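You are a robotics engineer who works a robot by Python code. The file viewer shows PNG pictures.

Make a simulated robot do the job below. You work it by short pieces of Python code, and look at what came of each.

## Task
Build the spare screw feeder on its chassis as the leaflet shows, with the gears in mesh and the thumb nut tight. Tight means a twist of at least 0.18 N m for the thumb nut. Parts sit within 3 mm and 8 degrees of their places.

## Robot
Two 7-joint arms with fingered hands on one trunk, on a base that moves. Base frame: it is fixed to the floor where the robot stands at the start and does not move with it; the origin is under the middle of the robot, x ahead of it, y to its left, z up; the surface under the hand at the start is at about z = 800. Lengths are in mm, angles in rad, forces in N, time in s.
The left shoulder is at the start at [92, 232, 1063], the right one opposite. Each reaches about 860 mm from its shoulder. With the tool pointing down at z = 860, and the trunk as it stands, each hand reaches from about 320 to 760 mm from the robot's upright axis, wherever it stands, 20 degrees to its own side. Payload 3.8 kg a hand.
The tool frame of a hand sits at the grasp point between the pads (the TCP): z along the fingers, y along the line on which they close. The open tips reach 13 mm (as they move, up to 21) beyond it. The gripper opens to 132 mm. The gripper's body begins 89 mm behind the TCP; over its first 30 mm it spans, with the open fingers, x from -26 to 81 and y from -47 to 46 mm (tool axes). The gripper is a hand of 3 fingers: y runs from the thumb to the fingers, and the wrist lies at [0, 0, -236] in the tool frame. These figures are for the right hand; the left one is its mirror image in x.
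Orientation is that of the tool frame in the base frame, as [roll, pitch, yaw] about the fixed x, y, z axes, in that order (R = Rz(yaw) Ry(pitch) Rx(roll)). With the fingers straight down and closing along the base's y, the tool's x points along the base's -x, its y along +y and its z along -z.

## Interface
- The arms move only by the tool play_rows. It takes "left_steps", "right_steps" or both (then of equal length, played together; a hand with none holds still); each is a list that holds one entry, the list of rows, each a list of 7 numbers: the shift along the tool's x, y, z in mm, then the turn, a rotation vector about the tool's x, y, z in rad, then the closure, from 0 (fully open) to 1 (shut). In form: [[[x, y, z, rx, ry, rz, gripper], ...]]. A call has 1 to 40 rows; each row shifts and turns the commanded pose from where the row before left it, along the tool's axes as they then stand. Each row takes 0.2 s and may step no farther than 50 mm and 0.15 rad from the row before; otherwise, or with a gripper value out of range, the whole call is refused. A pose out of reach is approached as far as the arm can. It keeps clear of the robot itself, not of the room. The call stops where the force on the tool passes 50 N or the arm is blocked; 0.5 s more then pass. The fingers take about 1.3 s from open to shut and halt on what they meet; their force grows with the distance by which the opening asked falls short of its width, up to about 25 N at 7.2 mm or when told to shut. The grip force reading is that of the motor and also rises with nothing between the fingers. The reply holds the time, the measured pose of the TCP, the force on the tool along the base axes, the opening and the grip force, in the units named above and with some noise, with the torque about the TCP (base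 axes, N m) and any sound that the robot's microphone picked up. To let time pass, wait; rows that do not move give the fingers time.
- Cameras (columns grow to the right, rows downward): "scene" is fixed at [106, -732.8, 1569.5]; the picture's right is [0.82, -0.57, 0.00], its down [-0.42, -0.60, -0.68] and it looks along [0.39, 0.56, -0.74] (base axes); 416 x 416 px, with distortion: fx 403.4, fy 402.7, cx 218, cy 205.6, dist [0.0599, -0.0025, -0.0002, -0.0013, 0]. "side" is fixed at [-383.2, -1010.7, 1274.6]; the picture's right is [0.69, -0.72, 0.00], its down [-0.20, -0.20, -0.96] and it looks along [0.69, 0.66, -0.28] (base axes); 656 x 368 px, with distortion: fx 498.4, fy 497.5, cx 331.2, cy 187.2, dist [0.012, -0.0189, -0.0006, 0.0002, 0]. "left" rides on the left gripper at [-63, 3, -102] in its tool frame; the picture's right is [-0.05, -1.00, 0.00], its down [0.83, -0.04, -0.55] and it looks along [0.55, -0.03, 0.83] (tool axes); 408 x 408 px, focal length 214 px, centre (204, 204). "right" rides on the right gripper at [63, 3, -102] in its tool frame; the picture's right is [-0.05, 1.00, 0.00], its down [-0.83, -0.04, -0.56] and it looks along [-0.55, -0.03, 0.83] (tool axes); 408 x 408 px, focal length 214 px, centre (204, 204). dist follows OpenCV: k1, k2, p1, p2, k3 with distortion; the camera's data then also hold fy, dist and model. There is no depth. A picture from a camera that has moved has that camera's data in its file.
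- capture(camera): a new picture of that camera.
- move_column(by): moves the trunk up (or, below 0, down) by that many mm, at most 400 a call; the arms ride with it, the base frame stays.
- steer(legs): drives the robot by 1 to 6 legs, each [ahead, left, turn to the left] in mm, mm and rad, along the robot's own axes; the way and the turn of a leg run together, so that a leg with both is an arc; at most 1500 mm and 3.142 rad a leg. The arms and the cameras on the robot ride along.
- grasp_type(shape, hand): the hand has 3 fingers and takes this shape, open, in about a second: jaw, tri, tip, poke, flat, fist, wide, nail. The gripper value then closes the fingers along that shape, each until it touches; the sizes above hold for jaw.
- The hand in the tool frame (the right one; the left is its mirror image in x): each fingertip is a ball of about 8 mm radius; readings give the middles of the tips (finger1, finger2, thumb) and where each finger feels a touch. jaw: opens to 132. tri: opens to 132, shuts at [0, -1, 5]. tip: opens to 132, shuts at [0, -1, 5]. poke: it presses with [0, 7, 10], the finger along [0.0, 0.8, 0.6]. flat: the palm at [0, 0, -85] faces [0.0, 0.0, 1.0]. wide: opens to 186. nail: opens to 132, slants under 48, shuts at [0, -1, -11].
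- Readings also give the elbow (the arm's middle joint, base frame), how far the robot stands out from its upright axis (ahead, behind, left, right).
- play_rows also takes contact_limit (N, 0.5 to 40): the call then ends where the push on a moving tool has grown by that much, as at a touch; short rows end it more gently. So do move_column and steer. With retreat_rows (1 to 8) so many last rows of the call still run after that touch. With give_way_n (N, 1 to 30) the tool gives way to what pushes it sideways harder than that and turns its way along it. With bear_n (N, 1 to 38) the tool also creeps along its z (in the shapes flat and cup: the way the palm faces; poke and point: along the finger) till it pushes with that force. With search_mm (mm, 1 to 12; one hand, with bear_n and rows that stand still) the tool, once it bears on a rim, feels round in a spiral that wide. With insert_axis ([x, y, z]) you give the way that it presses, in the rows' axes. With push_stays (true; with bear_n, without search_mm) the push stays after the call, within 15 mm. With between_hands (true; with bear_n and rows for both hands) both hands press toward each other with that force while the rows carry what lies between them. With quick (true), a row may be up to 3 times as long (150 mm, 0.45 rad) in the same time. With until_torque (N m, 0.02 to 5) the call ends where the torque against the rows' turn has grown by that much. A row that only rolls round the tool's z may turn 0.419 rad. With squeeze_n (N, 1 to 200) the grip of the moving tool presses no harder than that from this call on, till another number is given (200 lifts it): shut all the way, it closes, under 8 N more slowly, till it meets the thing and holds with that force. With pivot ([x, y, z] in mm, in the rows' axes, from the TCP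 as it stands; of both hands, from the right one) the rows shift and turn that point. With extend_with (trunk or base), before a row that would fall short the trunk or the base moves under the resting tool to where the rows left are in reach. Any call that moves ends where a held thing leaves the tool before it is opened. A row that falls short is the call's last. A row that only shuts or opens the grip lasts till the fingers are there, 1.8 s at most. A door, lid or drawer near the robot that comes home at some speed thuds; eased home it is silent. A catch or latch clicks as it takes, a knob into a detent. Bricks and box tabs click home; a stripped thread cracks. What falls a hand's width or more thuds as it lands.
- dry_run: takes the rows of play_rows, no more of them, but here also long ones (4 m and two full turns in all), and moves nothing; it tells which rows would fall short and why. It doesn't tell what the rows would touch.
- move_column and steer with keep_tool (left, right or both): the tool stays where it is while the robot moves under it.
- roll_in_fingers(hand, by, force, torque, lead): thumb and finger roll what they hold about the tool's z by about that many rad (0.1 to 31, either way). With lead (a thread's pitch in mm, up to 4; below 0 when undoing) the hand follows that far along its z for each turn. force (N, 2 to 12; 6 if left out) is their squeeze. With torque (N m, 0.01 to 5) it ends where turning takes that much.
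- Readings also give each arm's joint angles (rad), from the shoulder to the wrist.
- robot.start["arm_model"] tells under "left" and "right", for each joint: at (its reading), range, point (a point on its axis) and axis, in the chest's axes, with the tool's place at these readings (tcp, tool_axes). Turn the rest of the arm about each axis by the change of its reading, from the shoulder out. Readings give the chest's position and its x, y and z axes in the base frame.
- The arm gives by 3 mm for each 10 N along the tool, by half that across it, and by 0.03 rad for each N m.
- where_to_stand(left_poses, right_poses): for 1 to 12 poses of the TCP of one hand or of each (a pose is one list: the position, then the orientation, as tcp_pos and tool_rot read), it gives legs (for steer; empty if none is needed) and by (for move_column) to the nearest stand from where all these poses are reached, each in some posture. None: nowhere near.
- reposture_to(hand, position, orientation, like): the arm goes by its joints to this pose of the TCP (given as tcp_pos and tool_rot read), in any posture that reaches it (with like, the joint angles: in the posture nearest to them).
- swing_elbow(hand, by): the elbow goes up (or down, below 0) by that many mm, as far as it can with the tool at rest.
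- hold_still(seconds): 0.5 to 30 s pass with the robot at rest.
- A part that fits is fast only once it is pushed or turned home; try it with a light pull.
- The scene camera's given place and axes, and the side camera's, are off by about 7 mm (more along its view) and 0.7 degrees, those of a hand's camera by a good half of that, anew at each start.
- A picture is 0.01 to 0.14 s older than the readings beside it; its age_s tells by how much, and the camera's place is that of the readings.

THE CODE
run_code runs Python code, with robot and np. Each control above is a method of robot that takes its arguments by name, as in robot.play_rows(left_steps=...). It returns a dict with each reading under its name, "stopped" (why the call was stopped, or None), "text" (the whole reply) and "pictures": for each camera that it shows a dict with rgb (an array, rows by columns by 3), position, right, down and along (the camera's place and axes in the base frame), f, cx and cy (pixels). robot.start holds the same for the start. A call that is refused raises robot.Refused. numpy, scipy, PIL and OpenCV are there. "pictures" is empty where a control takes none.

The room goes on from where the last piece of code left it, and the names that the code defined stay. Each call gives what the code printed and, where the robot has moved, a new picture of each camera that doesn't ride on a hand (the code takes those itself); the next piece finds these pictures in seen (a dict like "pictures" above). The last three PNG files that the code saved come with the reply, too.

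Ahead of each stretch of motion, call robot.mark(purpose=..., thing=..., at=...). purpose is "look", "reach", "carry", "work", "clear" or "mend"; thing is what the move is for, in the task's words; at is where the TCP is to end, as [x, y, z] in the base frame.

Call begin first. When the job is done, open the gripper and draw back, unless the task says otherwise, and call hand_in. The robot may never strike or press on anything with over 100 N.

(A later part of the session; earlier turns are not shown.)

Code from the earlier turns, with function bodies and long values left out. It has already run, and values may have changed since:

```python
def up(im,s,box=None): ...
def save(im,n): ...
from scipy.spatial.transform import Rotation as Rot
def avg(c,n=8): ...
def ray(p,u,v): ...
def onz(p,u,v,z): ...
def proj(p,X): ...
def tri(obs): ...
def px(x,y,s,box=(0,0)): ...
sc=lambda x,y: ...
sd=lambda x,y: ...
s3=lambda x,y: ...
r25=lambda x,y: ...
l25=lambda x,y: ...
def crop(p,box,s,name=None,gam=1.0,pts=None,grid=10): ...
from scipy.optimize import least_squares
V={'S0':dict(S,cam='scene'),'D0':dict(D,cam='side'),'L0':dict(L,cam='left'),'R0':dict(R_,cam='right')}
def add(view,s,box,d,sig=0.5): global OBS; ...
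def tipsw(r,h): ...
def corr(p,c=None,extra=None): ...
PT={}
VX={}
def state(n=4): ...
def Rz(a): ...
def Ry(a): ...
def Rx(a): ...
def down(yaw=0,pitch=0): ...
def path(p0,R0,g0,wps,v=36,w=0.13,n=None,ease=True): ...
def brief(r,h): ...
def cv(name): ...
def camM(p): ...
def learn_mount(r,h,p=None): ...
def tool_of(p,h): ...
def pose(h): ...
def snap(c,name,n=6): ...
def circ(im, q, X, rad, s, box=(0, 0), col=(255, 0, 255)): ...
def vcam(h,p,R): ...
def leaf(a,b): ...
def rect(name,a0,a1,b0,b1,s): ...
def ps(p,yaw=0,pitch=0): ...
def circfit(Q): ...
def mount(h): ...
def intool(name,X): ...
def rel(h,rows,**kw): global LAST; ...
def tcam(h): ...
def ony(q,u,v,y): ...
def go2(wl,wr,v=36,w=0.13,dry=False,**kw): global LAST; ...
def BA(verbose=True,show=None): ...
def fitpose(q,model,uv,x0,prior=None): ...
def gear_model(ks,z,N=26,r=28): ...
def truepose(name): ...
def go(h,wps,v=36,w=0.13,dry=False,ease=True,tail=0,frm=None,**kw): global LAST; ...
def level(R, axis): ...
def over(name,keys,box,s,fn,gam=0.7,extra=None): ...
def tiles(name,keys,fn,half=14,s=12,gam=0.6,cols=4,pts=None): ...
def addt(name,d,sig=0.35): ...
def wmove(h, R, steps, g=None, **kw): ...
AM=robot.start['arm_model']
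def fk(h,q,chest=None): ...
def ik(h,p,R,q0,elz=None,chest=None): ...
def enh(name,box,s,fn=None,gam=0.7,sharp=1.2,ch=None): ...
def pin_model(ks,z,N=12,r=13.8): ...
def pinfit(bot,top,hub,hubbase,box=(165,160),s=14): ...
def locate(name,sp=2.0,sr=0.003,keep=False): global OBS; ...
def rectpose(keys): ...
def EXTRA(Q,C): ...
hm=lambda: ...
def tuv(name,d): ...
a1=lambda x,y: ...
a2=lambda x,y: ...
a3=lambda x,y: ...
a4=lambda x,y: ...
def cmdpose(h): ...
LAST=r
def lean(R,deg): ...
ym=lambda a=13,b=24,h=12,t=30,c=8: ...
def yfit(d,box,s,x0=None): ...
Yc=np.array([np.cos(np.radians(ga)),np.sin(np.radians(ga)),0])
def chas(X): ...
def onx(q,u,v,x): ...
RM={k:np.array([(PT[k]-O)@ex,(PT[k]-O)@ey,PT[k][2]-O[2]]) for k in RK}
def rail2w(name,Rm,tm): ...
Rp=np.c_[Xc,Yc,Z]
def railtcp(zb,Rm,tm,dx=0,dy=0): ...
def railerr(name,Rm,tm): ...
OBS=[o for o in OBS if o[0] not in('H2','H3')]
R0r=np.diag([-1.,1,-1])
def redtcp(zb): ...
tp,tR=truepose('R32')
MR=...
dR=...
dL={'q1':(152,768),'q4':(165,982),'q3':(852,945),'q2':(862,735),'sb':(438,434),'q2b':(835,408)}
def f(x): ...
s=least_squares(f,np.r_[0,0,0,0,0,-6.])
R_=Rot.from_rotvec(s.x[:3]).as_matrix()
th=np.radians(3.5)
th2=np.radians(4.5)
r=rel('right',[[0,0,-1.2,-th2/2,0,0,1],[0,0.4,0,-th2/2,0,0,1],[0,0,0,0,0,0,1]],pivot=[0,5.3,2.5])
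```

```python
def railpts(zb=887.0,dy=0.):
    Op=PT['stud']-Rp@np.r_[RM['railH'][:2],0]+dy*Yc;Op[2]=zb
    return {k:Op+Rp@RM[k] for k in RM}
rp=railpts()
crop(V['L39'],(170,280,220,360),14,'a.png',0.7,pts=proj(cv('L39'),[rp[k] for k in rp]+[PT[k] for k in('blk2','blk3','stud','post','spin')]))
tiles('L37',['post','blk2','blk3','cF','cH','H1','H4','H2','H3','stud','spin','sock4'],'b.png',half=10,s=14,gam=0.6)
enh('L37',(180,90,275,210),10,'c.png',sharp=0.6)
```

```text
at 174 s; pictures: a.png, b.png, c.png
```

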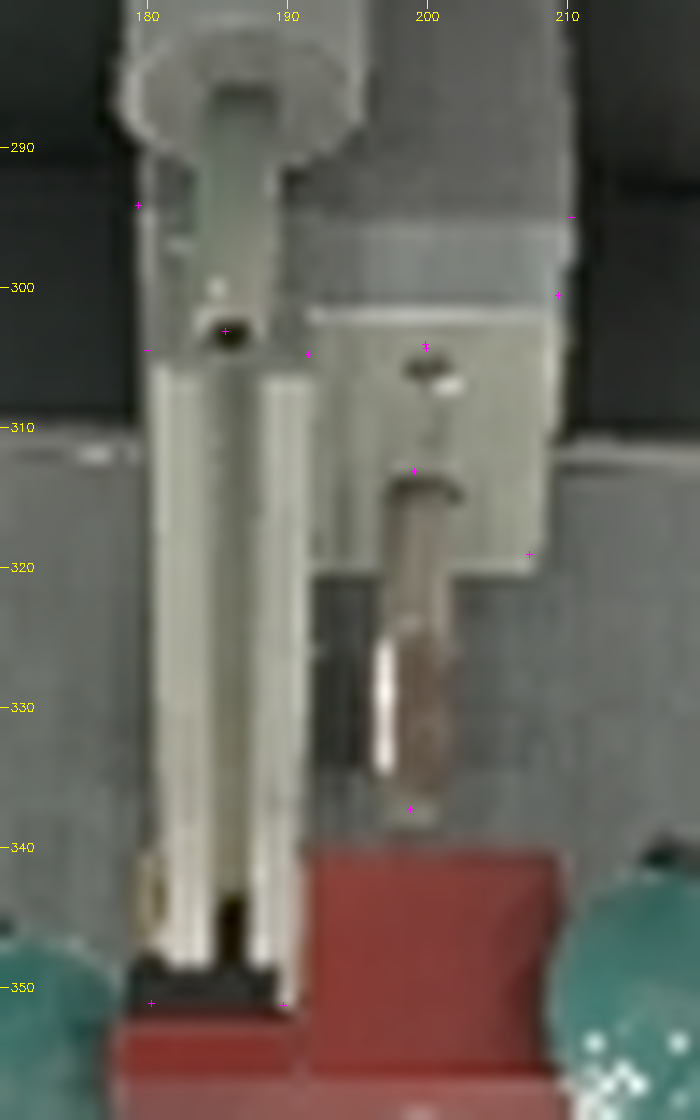

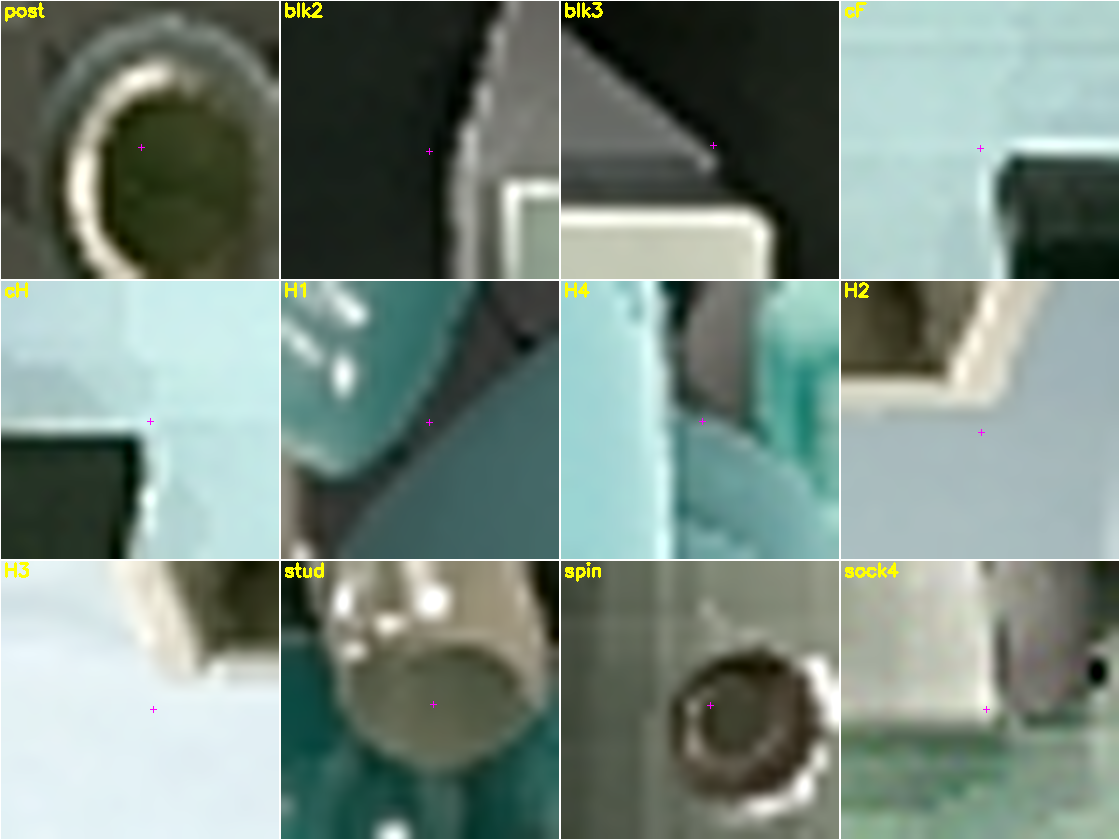

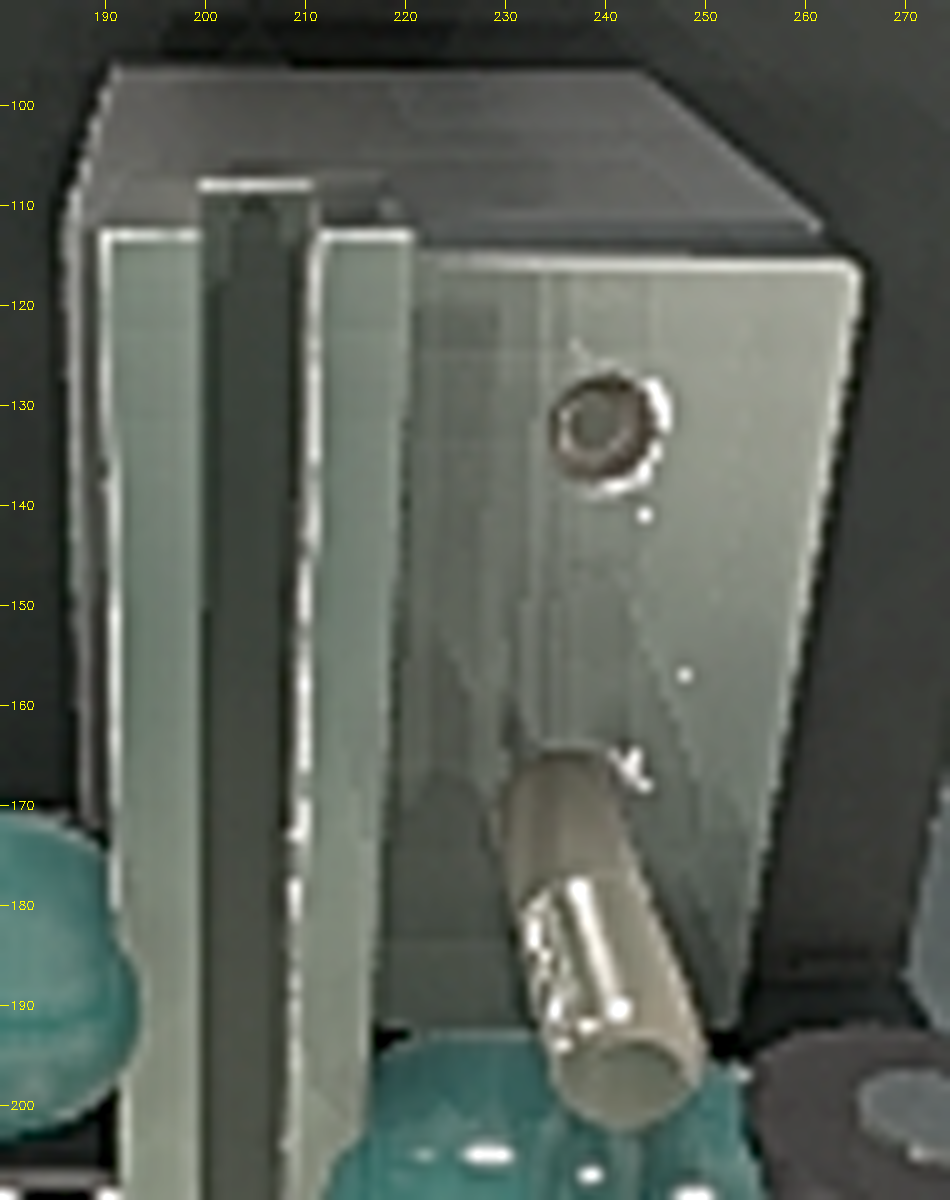

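```python
robot.mark(purpose='mend',thing='red clamp',at=[442.6,-262.8,919])
r=rel('right',[[0,0,0,0,0,0,0.73],[0,0,0,0,0,0,0.73],[0,0,0,0,0,0,0.73],[0.7,0.3,-4.2,np.radians(5),0,np.radians(-1.5),0.73],[0,0,0,0,0,0,0.73]])
print(r['right_fingertips'])
snap('right','R34',10);snap('left','L45',10);print(V['R34']['tcp'])
enh('R34',(160,125,245,220),11,'a.png',gam=0.8,sharp=1.0)
tiles('R34',['post','spin','blk2','blk3','cF','cH','H2','H3'],'b.png',half=10,s=14,gam=0.6)
enh('L45',(160,298,230,350),16,'c.png',sharp=0.6)
```

```text
t 175.9 stopped: None | right [444.0, -263.2, 920.1] [-3.069, 0.0, 1.546] F [-0.6, -0.2, 0.1] T [0.01, -0.02, -0.01] w 35.5 gf 0.0 j [2.199, 0.991, -1.258, 2.079, -1.206, 1.593, -1.525]
    right joints allow a turn about the tool's z of: [4.887, -1.571]
[[12.4, 25.2, 5.7], [-12.0, 24.2, 4.4], [0.4, -26.0, 4.3]]
[ 443.53363379 -261.56883183  919.12084993]
at 176 s; pictures: scene, side, a.png, b.png, c.png
```

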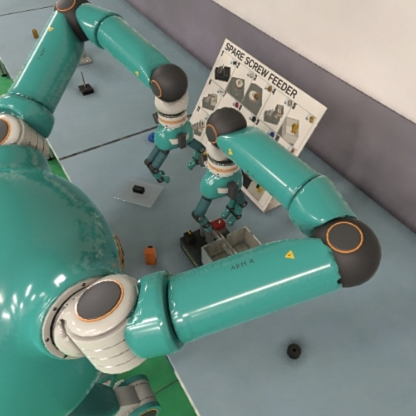

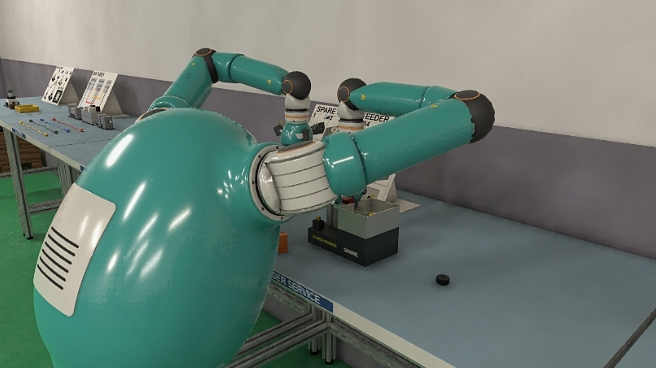

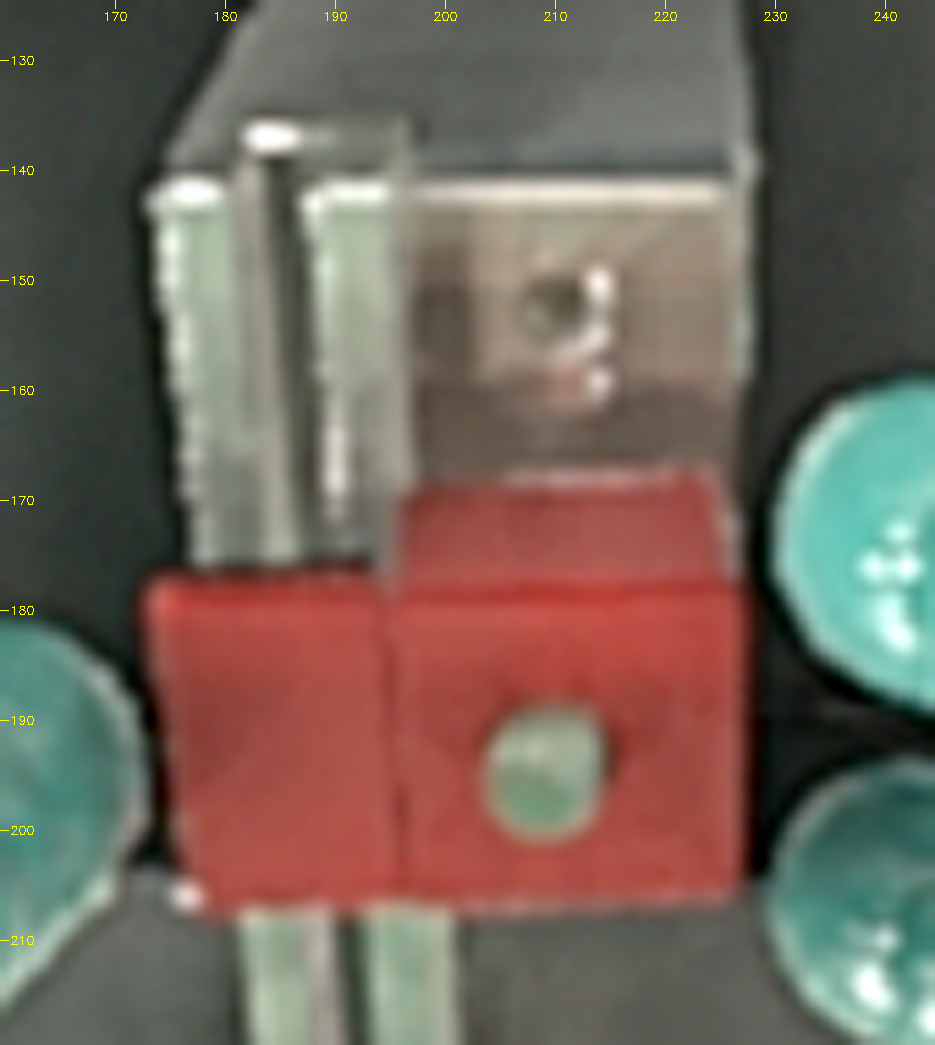

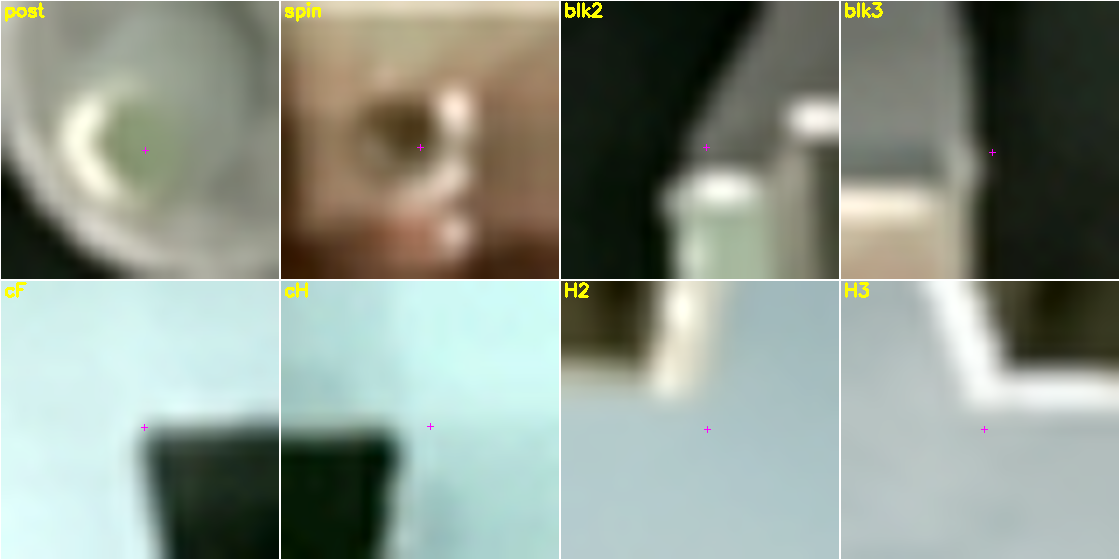

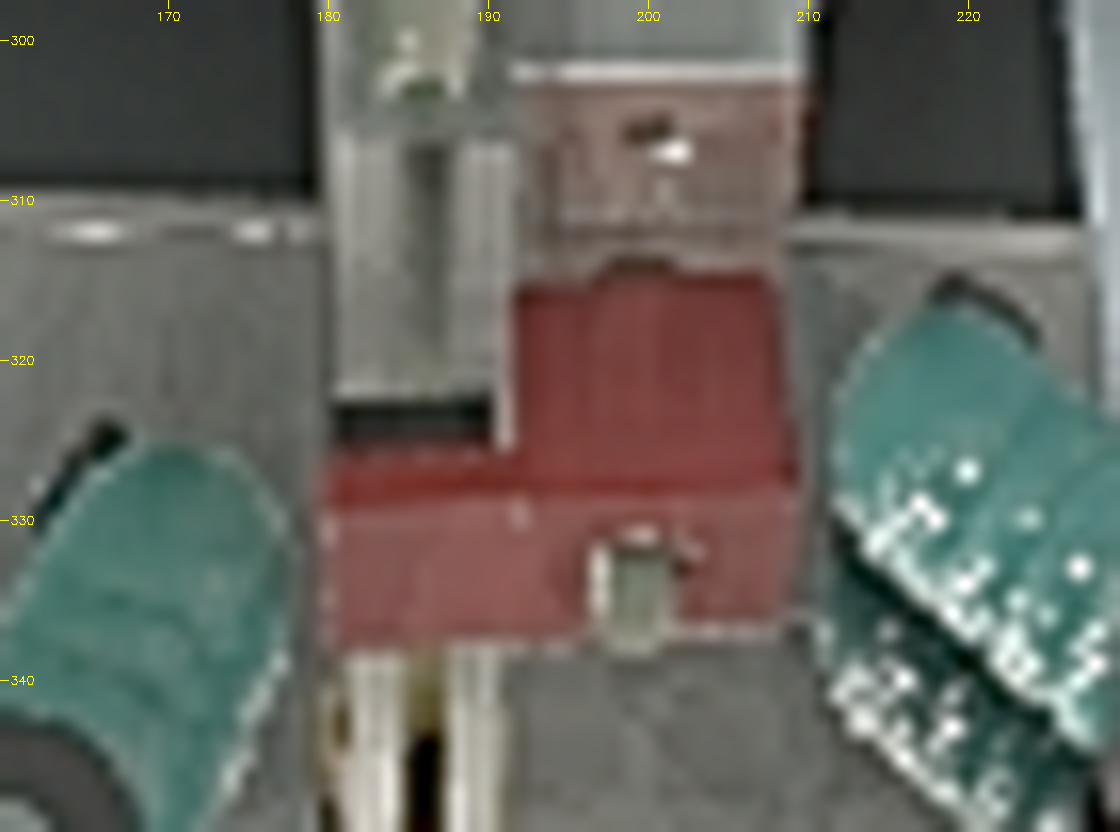

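```python
addt('R34',{'post':(128,142),'spin':(408,138),'blk3':(976,160),'cF':(140,425),'cH':(403,430),'H2':(695,400),'H3':(968,408)})
add('R34',11,(160,125),{'stud':(538,800)},0.5)
locate('R34');tp,tR=truepose('R34')
def sameL(n): VX[n]=VX['L39'];V[n].update({k:V['L39'][k] for k in('position','right','down','along','tcp','R')})
sameL('L45')
def fitred(nR,dR,sR,bR,nL,dL,sL,bL):
    def f(x):
        R=Rp@Rot.from_rotvec(x[:3]).as_matrix();o=PT['stud']+Rp@x[3:6]
        a=proj(cv(nR),[o+R@np.array(MR[k]) for k in dR])-[px(*dR[k],sR,bR) for k in dR]
        b=proj(cv(nL),[o+R@np.array(MR[k]) for k in dL])-[px(*dL[k],sL,bL) for k in dL]
        return np.r_[a.ravel(),b.ravel()]/0.3
    s=least_squares(f,np.r_[0,0,0,0,0,-6.]);print((s.fun*.3).round(1),'rot',np.degrees(s.x[:3]).round(1),'pos',s.x[3:].round(2))
    R_=Rot.from_rotvec(s.x[:3]).as_matrix()
    for c in [(-9.85,-8.5,-13.1),(9.85,-8.5,-13.1),(0,0,-13.1)]: print(c,(R_@np.array(c)+s.x[3:]).round(2))
    tp,tR=truepose(nR)
    print('hand',np.degrees(Rot.from_matrix(Rp.T@tR@R0r).as_rotvec()).round(2),(Rp.T@(tp-PT['stud'])).round(2))
    for c in[(0,-20.6,0),(0,0,0),(0,9.9,0)]: print('in tool',(tR.T@(PT['stud']+Rp@(R_@np.array(c)+s.x[3:])-tp)).round(2))
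    return s.x
fitred('R34',{'q1':(147,603),'q4':(194,916),'q3':(744,902),'q2':(750,595),'sn':(386,600),'sb':(400,489),'sf':(405,910),'q2b':(715,476)},11,(160,125),'L45',{'q1':(326,510),'q4':(335,655),'q3':(790,625),'q2':(800,482),'sb':(514,290),'q2b':(778,272)},16,(160,298))
```

```text
R34 offs [ 0.02  0.12 -0.01] [0.79 0.02 1.57] {'post': [0.3, 0.1], 'spin': [-0.3, -0.1], 'blk3': [-0.3, -1.2], 'cF': [-0.1, 0.2], 'cH': [0.2, -0.0], 'H2': [-0.5, 0.3], 'H3': [0.6, -0.0], 'stud': [0.2, 0.8]}
[ 0.8  0.4  0.2  0.  -0.8 -0.3 -0.5 -0.7  0.3 -0.  -0.4  0.   0.4 -0.1
  0.7  0.2 -0.1 -0.1 -0.4 -0.1 -0.6  0.1 -0.   0.  -0.3  0.3  0.2  0.6] rot [-4.1  0.7  0.4] pos [-0.82  0.74 -4.08]
(-9.85, -8.5, -13.1) [-10.77  -8.75 -16.41]
(9.85, -8.5, -13.1) [  8.93  -8.62 -16.66]
(0, 0, -13.1) [ -0.98  -0.21 -17.14]
hand [-4.15  0.22  1.63] [-0.93 -3.91  1.19]
in tool [  0.17 -15.58   4.93]
in tool [-0.27  5.01  4.92]
in tool [-0.48 14.91  4.92]
at 176 s; pictures: none, as the robot has not moved
```

```python
r=rel('right',[[-0.2,0,2.2,0,0,np.radians(1.3),0.73]])
r=rel('right',[[0,0,0,0,0,0,1]],squeeze_n=8)
print(r['right_fingertips'])
tz=r['right_touch'][2][2]-r['right_fingertips'][2][2];print('thumb touch rel. ball',tz)
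if tz>-1.6:
    th2=np.radians(5)
    r=rel('right',[[0,0,-1.2,-th2/2,0,0,1],[0,0.3,0,-th2/2,0,0,1],[0,0,0,0,0,0,1]],pivot=[0,5.3,2.5])
snap('right','R35',10);snap('left','L46',10);print(V['R35']['tcp']);sameL('L46')
enh('R35',(160,125,245,220),11,'a.png',gam=0.8,sharp=1.0)
enh('L46',(160,298,230,350),16,'c.png',sharp=0.6)
```

```text
t 176.4 stopped: None | right [444.0, -261.8, 918.0] [-3.071, -0.002, 1.518] F [-0.1, -0.6, -0.1] T [0.02, 0.03, 0.01] w 35.5 gf 0.1 j [2.197, 0.993, -1.262, 2.082, -1.211, 1.588, -1.497]
    right joints allow a turn about the tool's z of: [4.887, -1.571]
t 177.7 stopped: None | right [443.6, -261.8, 918.0] [-3.071, -0.002, 1.52] F [-0.6, -0.2, -0.3] T [0.0, -0.01, 0.02] w 27.9 gf 8.2 j [2.197, 0.993, -1.262, 2.082, -1.211, 1.587, -1.497]
    right_mean force: [-0.59, 0.06, 0.22]
    right_touch: [[9.4, 14.7, 4.5], [-10.2, 16.2, 5.5], [-0.4, -16.7, 3.7]]
    right joints allow a turn about the tool's z of: [4.887, -1.571]
[[12.5, 21.3, 5.6], [-12.3, 21.5, 5.4], [0.0, -21.7, 3.8]]
thumb touch rel. ball -0.09999999999999964
t 178.5 stopped: None | right [443.8, -261.9, 918.5] [3.132, 0.001, 1.52] F [-0.9, -0.3, -0.1] T [-0.03, -0.01, -0.03] w 28.3 gf 8.0 j [2.217, 0.997, -1.265, 2.14, -1.271, 1.58, -1.442]
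    right_touch: [[9.4, 15.1, 5.4], [-9.7, 15.7, 4.5], [-0.2, -16.5, 3.8]]
    right joints allow a turn about the tool's z of: [4.712, -1.571]
[ 443.50060744 -262.50966119  919.27616504]
at 179 s; pictures: scene, side, a.png, c.png
```

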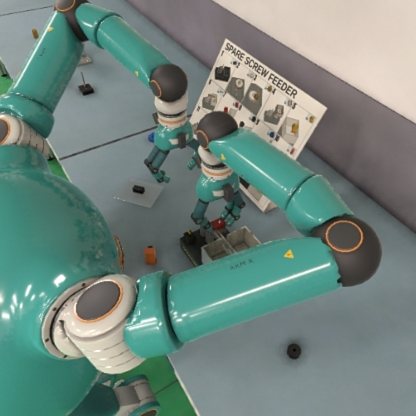

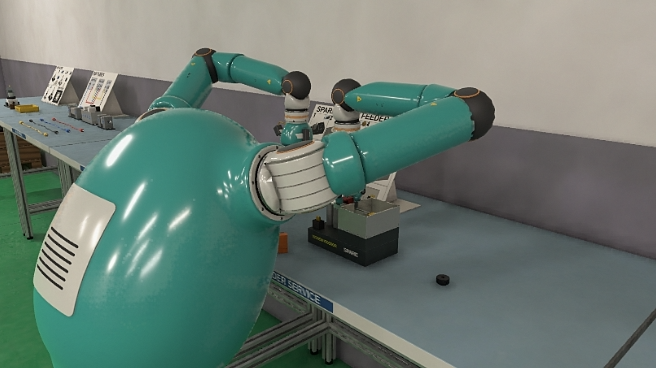

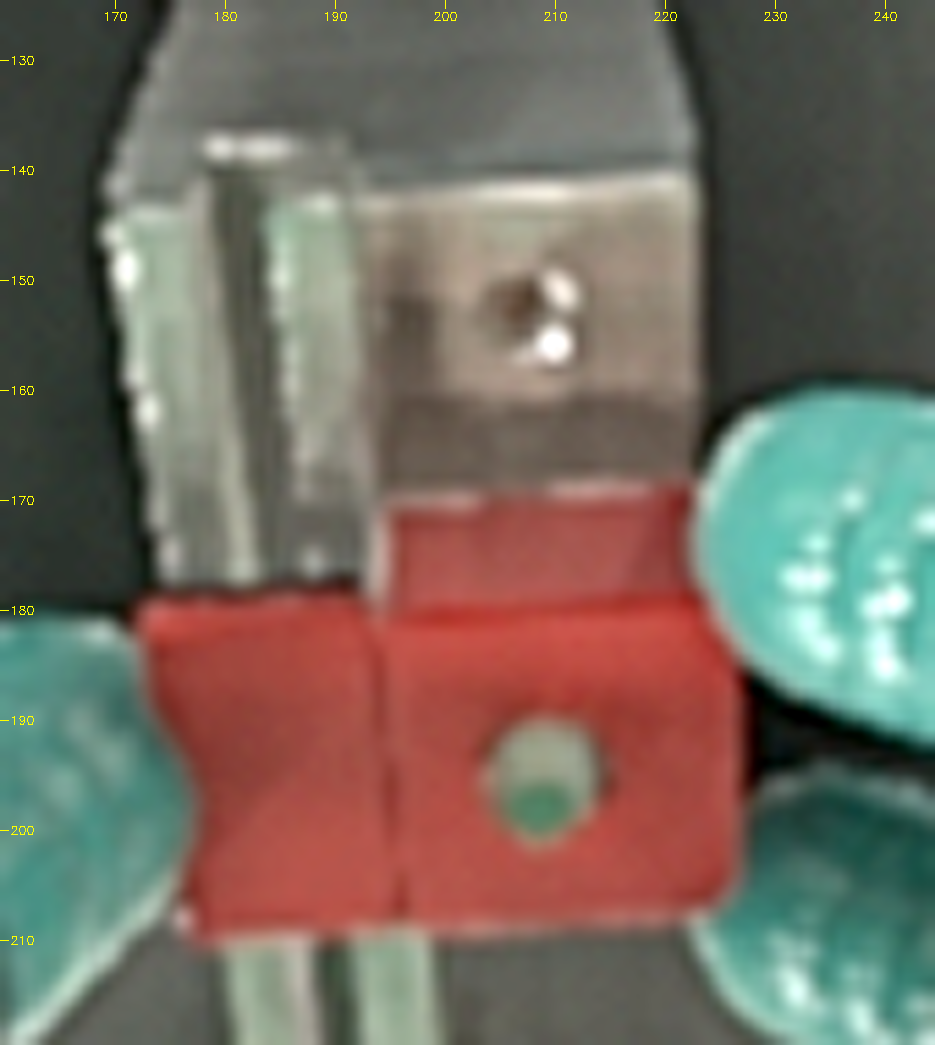

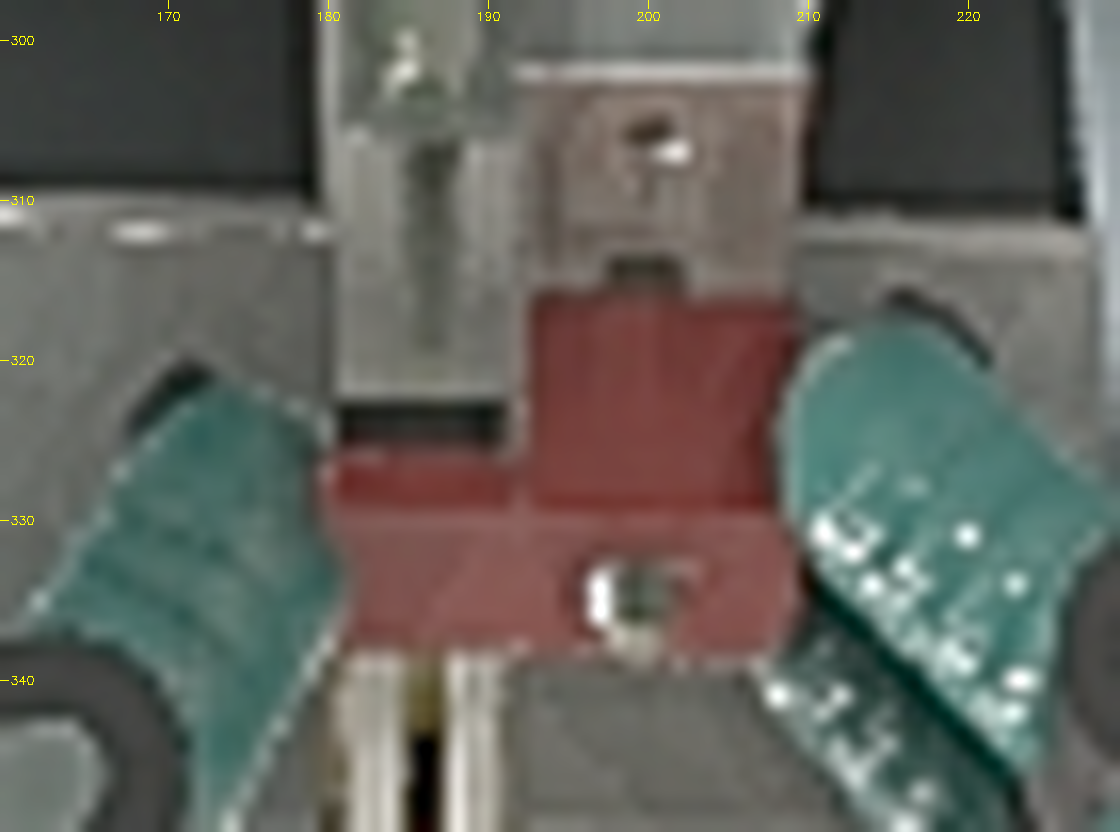

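```python
robot.mark(purpose='carry',thing='red clamp',at=[443.5,-262.3,910.5])
r=wmove('right',V['R35']['R'],[[0,0,-2]]*3+[[0,0,-1.5],[0,0,-1.2]],contact_limit=3.5)
snap('right','R36',10);snap('left','L47',10);print(V['R36']['tcp']);sameL('L47')
enh('R36',(160,125,245,220),11,'a.png',gam=0.8,sharp=1.0)
enh('L47',(160,290,230,350),16,'c.png',sharp=0.6)
```

```text
t 179.7 stopped: None | right [443.3, -261.7, 909.7] [3.128, 0.002, 1.52] F [-0.5, -0.3, 2.6] T [0.01, -0.02, -0.05] w 28.6 gf 8.4 j [2.204, 0.991, -1.272, 2.149, -1.29, 1.571, -1.436]
    right_touch: [[10.5, 15.5, 4.9], [-9.8, 15.1, 5.0], [-0.1, -16.4, 4.8]]
    right joints allow a turn about the tool's z of: [4.712, -1.571]
[ 443.51976921 -262.21048545  911.73731083]
at 180 s; pictures: scene, side, a.png, c.png
```

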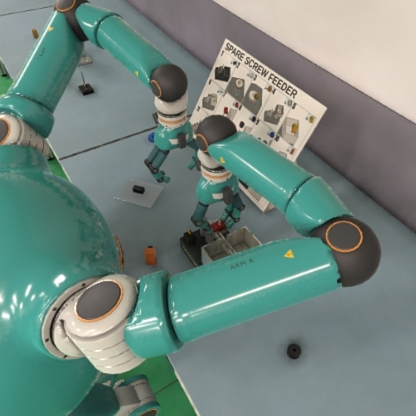

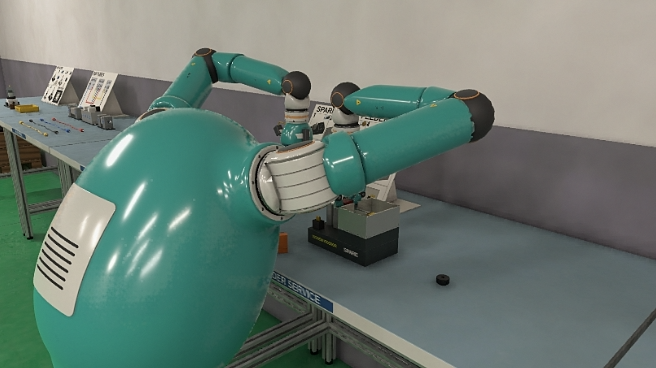

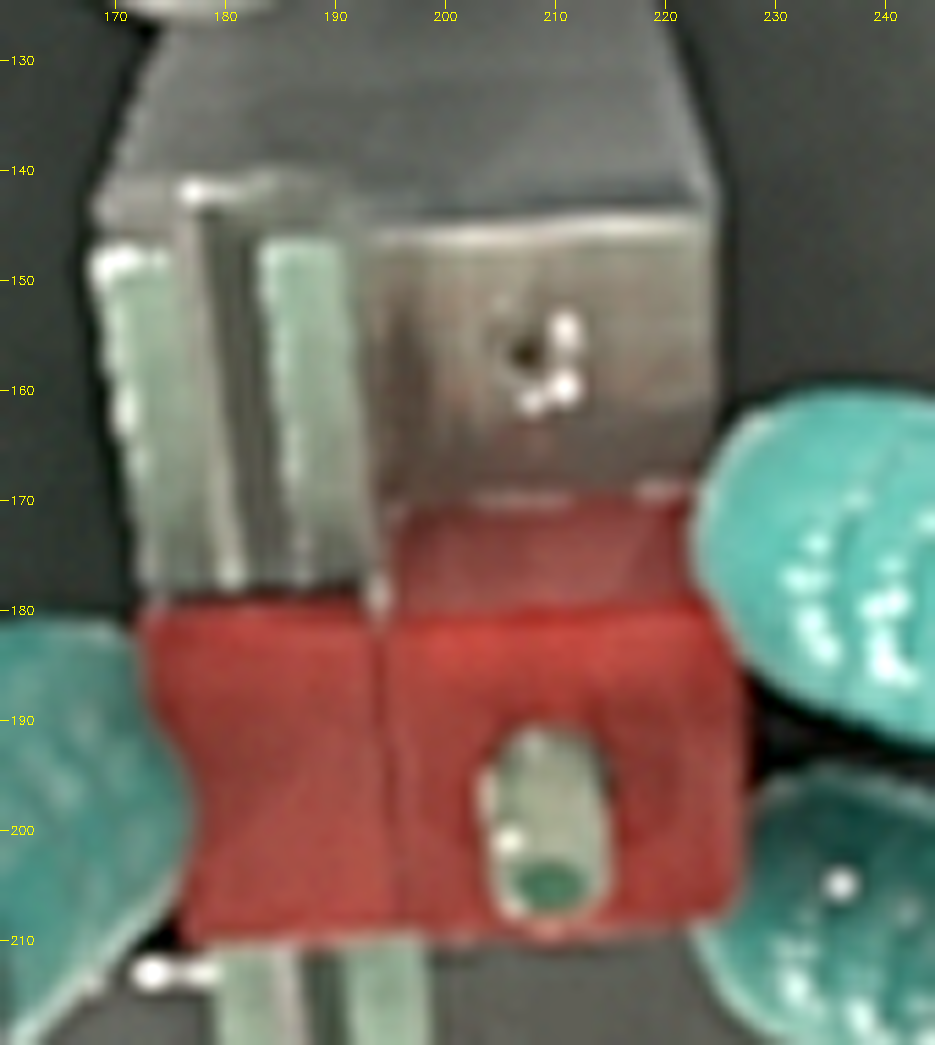

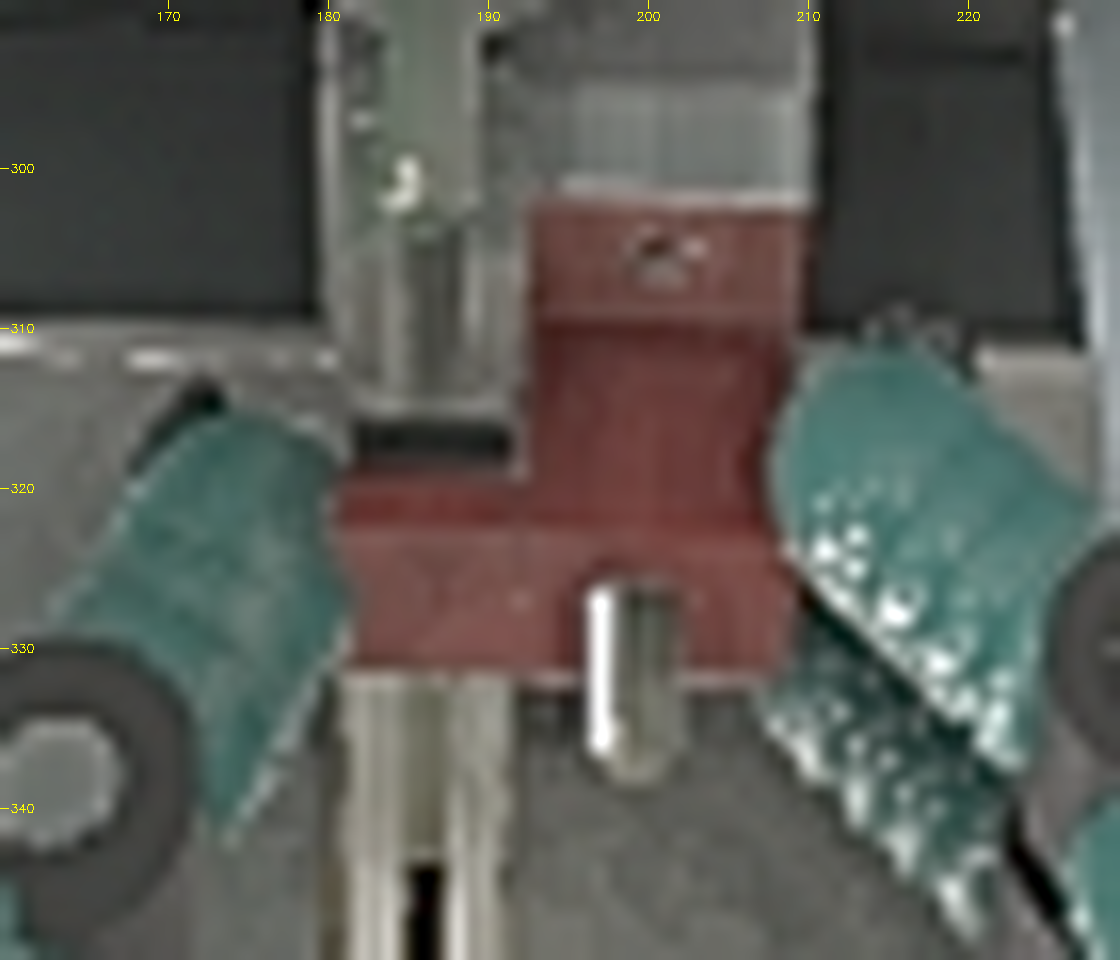

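```python
for k in ['L4','L5','L6','L7','L8','L9','L10','L11','L12','R5','R7','R9']: print(k,V[k]['tips'].round(1).tolist())
print([ (o[1],round(o[2],1),round(o[3],1)) for o in OBS if o[0]=='nut'],PT['nut'])
for n in ['R2','R13','R25','R3']:
    u,v=proj(cv(n),PT['nut'])[0];print(n,u,v,np.linalg.norm(cv(n)['position']-PT['nut']))
u,v=proj(cv('R2'),PT['nut'])[0].astype(int)
th_=np.linspace(0,2*np.pi,12,endpoint=False)
ring=lambda c,r,z:[np.r_[c[:2]+r*np.array([np.cos(a),np.sin(a)]),z] for a in th_]
a=crop(V['R2'],(u-25,v-25,u+25,v+25),12,None,0.5,pts=proj(cv('R2'),ring(PT['nut'],13,813.5)))
b=crop(V['R25'],(257,257,307,307),12,None,0.5,pts=proj(cv('R25'),ring(PT['nut'],13,813.5)+ring(PT['nut'],13,799.5)))
save(np.hstack([a,b]),'a.png')
```

```text
L4 [[-12.7, 15.9, 3.9], [12.5, 15.7, 4.1], [0.1, -14.9, 1.7]]
L5 [[-12.8, 18.0, 4.9], [12.7, 17.7, 5.2], [0.3, -19.2, 4.2]]
L6 [[-12.0, 22.4, 4.8], [12.1, 22.0, 5.1], [-0.4, -24.1, 4.2]]
L7 [[-12.0, 23.0, 4.9], [12.2, 22.8, 5.4], [-0.4, -24.1, 4.2]]
L8 [[-12.2, 13.4, 4.5], [12.1, 12.0, 4.0], [0.3, -11.8, 2.6]]
L9 [[-11.8, 11.5, 5.6], [12.4, 11.5, 4.4], [-0.1, -10.9, 2.7]]
L10 [[-12.3, 17.3, 4.9], [11.8, 15.0, 4.6], [0.2, -17.3, 4.3]]
L11 [[-11.9, 13.5, 4.7], [11.8, 12.3, 6.0], [0.0, -11.0, 3.5]]
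L12 [[-11.8, 5.7, 5.2], [11.8, 7.0, 5.3], [0.3, -5.5, 3.5]]
R5 [[12.4, 19.2, -11.9], [-11.5, 19.5, -10.6], [-0.2, -20.2, -11.9]]
R7 [[12.3, 11.5, -10.9], [-11.9, 8.0, -10.9], [0.1, -12.6, -11.7]]
R9 [[12.1, 11.2, -9.8], [-12.0, 9.5, -11.1], [0.1, -12.6, -11.7]]
[('D0', 442.4, 276.8), ('S0', 293.7, 349.7), ('R1', 50.7, 121.0), ('L20', 273.7, 255.0), ('R2', 201.3, 57.0), ('L24', 254.5, 245.7)] [ 428.64965915 -540.17804608  814.21307731]
R2 201.62338464728725 57.00107631810428 290.05390142563755
R13 359.86875262218473 224.595179201131 300.82351260622113
R25 282.1304928709185 284.3075297797732 288.9186298401386
R3 479.89147735260843 -114.55996054600593 307.863979159334
at 180 s; pictures: a.png
```

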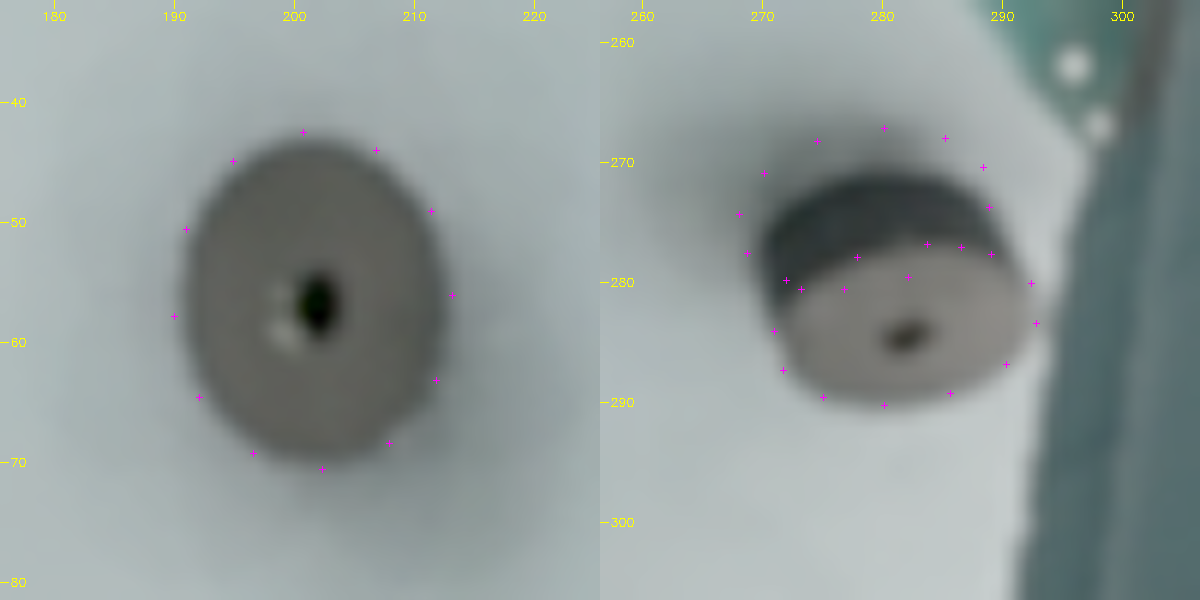

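```python
Rn=down(272)
nt=PT['nut']-Rn@np.array([0,1.8,0]);nt[2]=824
p0,Rc=pose('right')
wps=[(p0+[0,0,22],down(267),0.72),(np.array([441,-285,958.]),down(268),0.72),(np.array([433,-440,950.]),down(270),0.72),(np.r_[nt[:2]+[0,6],880],Rn,0.72),(nt,Rn,0.72)]
go('right',wps,v=34,dry=True)
q,e=ik('right',nt-[0,0,9],Rn,np.array(LAST['right_joint angles']));print(q.round(2),e,np.array(AM['right']['range']).round(2).tolist())
```

```text
14 every row is in reach
right fingertips at the last pose, as now bent (base frame): [[448.0, -528.0, 817.0], [448.0, -552.0, 817.0], [404.0, -542.0, 818.0]]
[ 1.91  1.89 -1.53  2.35 -1.48  1.29 -2.3 ] 0.0023067193217485137 [[-1.15, 2.97], [-0.4, 2.57], [-2.57, 2.57], [0.03, 2.51], [-2.86, 2.86], [-2.01, 2.01], [-3.0, 3.0]]
at 180 s; pictures: scene, side
```

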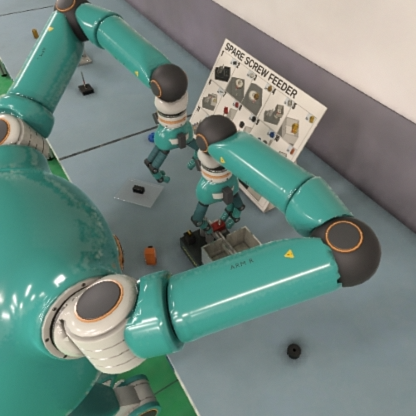

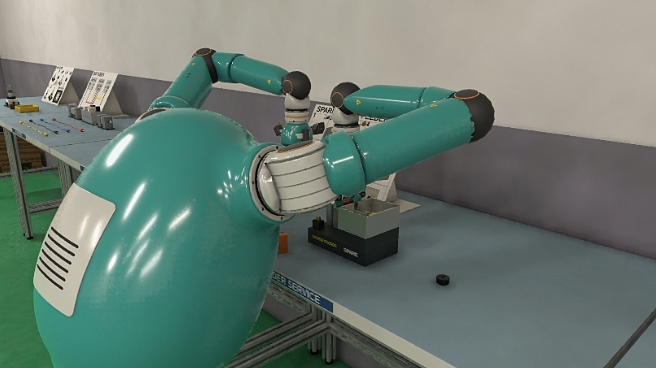

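```python
robot.mark(purpose='clear',thing='red clamp',at=(p0+[0,0,22]).tolist())
r=rel('right',[[0,0,0,0,0,0,0.72]])
robot.mark(purpose='reach',thing='thumb nut',at=nt.tolist())
r=go('right',wps,v=34,tail=1)
print(r['right_fingertips'])
snap('right','R37',10);snap('left','L48',10);print(V['R37']['tcp']);sameL('L48')
enh('R37',(150,145,260,230),9,'a.png',gam=0.6,sharp=0.8)
enh('L48',(160,290,230,350),14,'c.png',sharp=0.6)
```

```text
t 180.9 stopped: None | right [442.8, -263.8, 909.8] [3.13, 0.004, 1.52] F [0.8, 0.3, -0.2] T [0.0, -0.01, 0.02] w 36.9 gf 0.1 j [2.201, 0.991, -1.274, 2.15, -1.293, 1.569, -1.436]
    right_mean force: [-0.17, -0.08, 1.42]
    right joints allow a turn about the tool's z of: [4.712, -1.571]
t 183.9 stopped: None | right [426.6, -540.4, 824.1] [3.141, -0.001, 1.609] F [0.3, -0.9, 0.1] T [0.01, 0.01, 0.02] w 37.6 gf 0.1 j [1.785, 1.906, -1.34, 2.349, -1.429, 1.325, -2.316]
    right joints allow a turn about the tool's z of: [5.236, -0.698]
[[11.1, 26.5, 5.0], [-11.7, 26.6, 5.0], [-0.5, -27.1, 3.8]]
[ 427.34948471 -539.29856629  825.17316149]
at 184 s; pictures: scene, side, a.png, c.png
```

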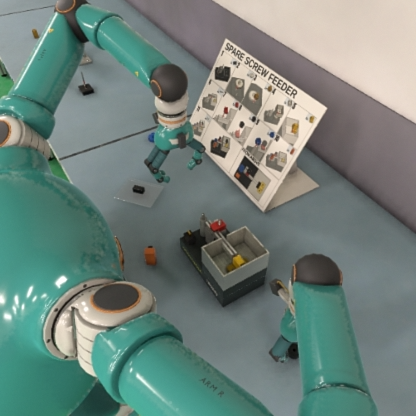

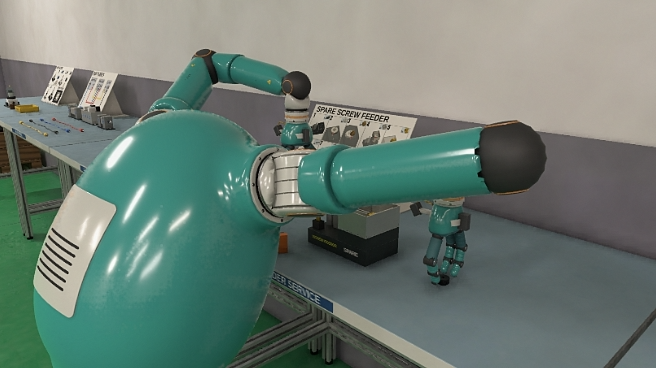

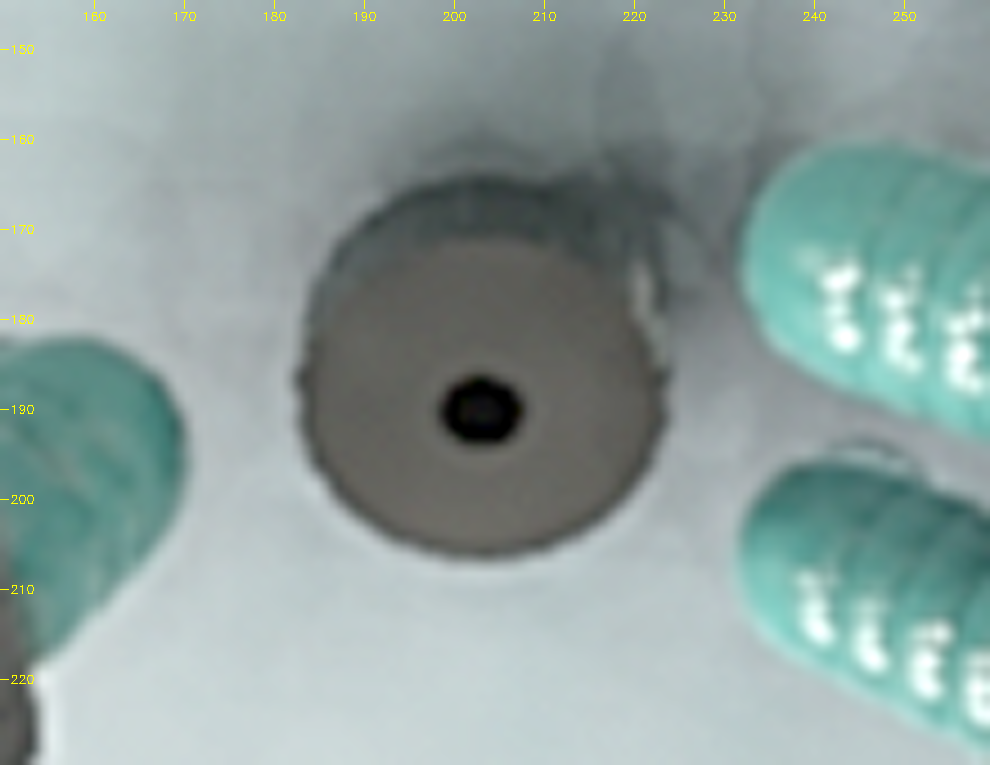

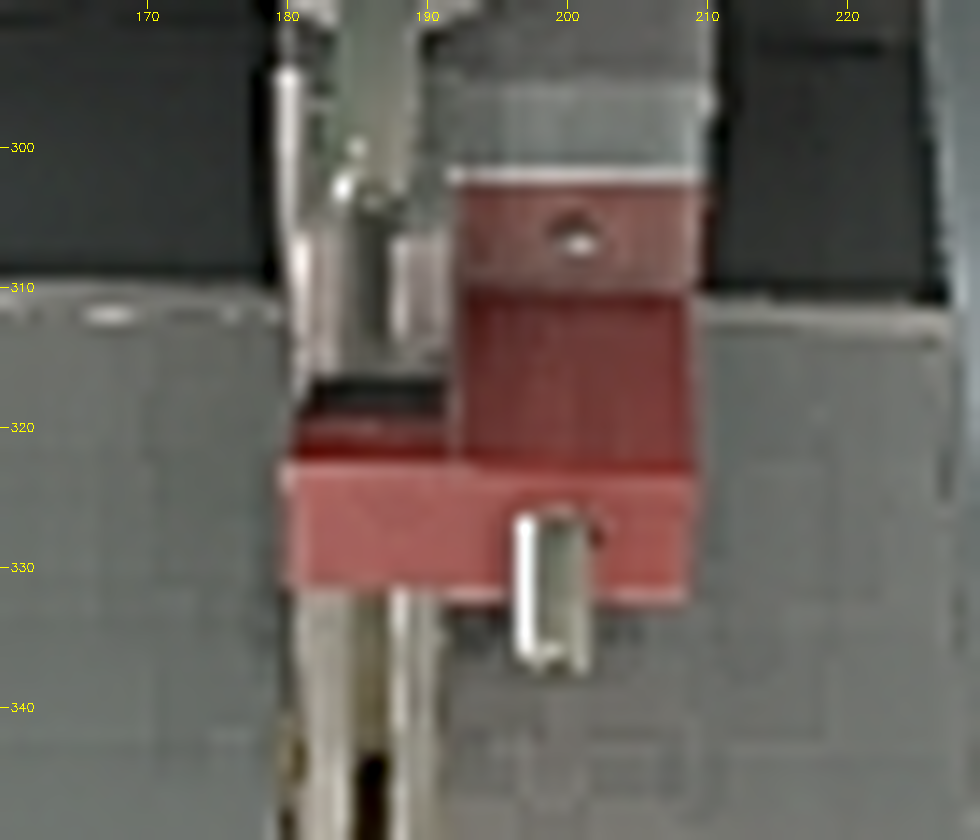

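```python
bx=(150,145);q=cv('R37')
for zt in(813,814.2):
    rim=[onz(q,*px(x,y,9,bx),zt) for x,y in [(300,402),(666,402),(484,561),(482,238),(350,517),(620,510),(350,287),(615,288)]]
    c,rr,sd=circfit(rim);h=onz(q,*px(482,410,9,bx),zt)
    print(zt,c,rr,sd,h.round(2),intool('R37',np.r_[c,zt]).round(2))
# bottom edge of knurled part
for zb in(800,802,804,806): print(zb,np.linalg.norm(onz(q,*px(480,174,9,bx),zb)[:2]-c).round(2))
print(np.linalg.norm(onz(q,*px(441,410,9,bx),814)-onz(q,*px(523,410,9,bx),814)))
```

```text
813 [ 428.17 -541.27] 12.94 0.13 [ 428.15 -541.32  813.  ] [-2.05  0.76 12.17]
814.2 [ 428.18 -540.57] 12.8 0.13 [ 428.16 -540.62  814.2 ] [-1.34  0.79 10.97]
800 11.27
802 12.13
804 13.0
806 13.86
5.67323784329644
at 184 s; pictures: none, as the robot has not moved
```

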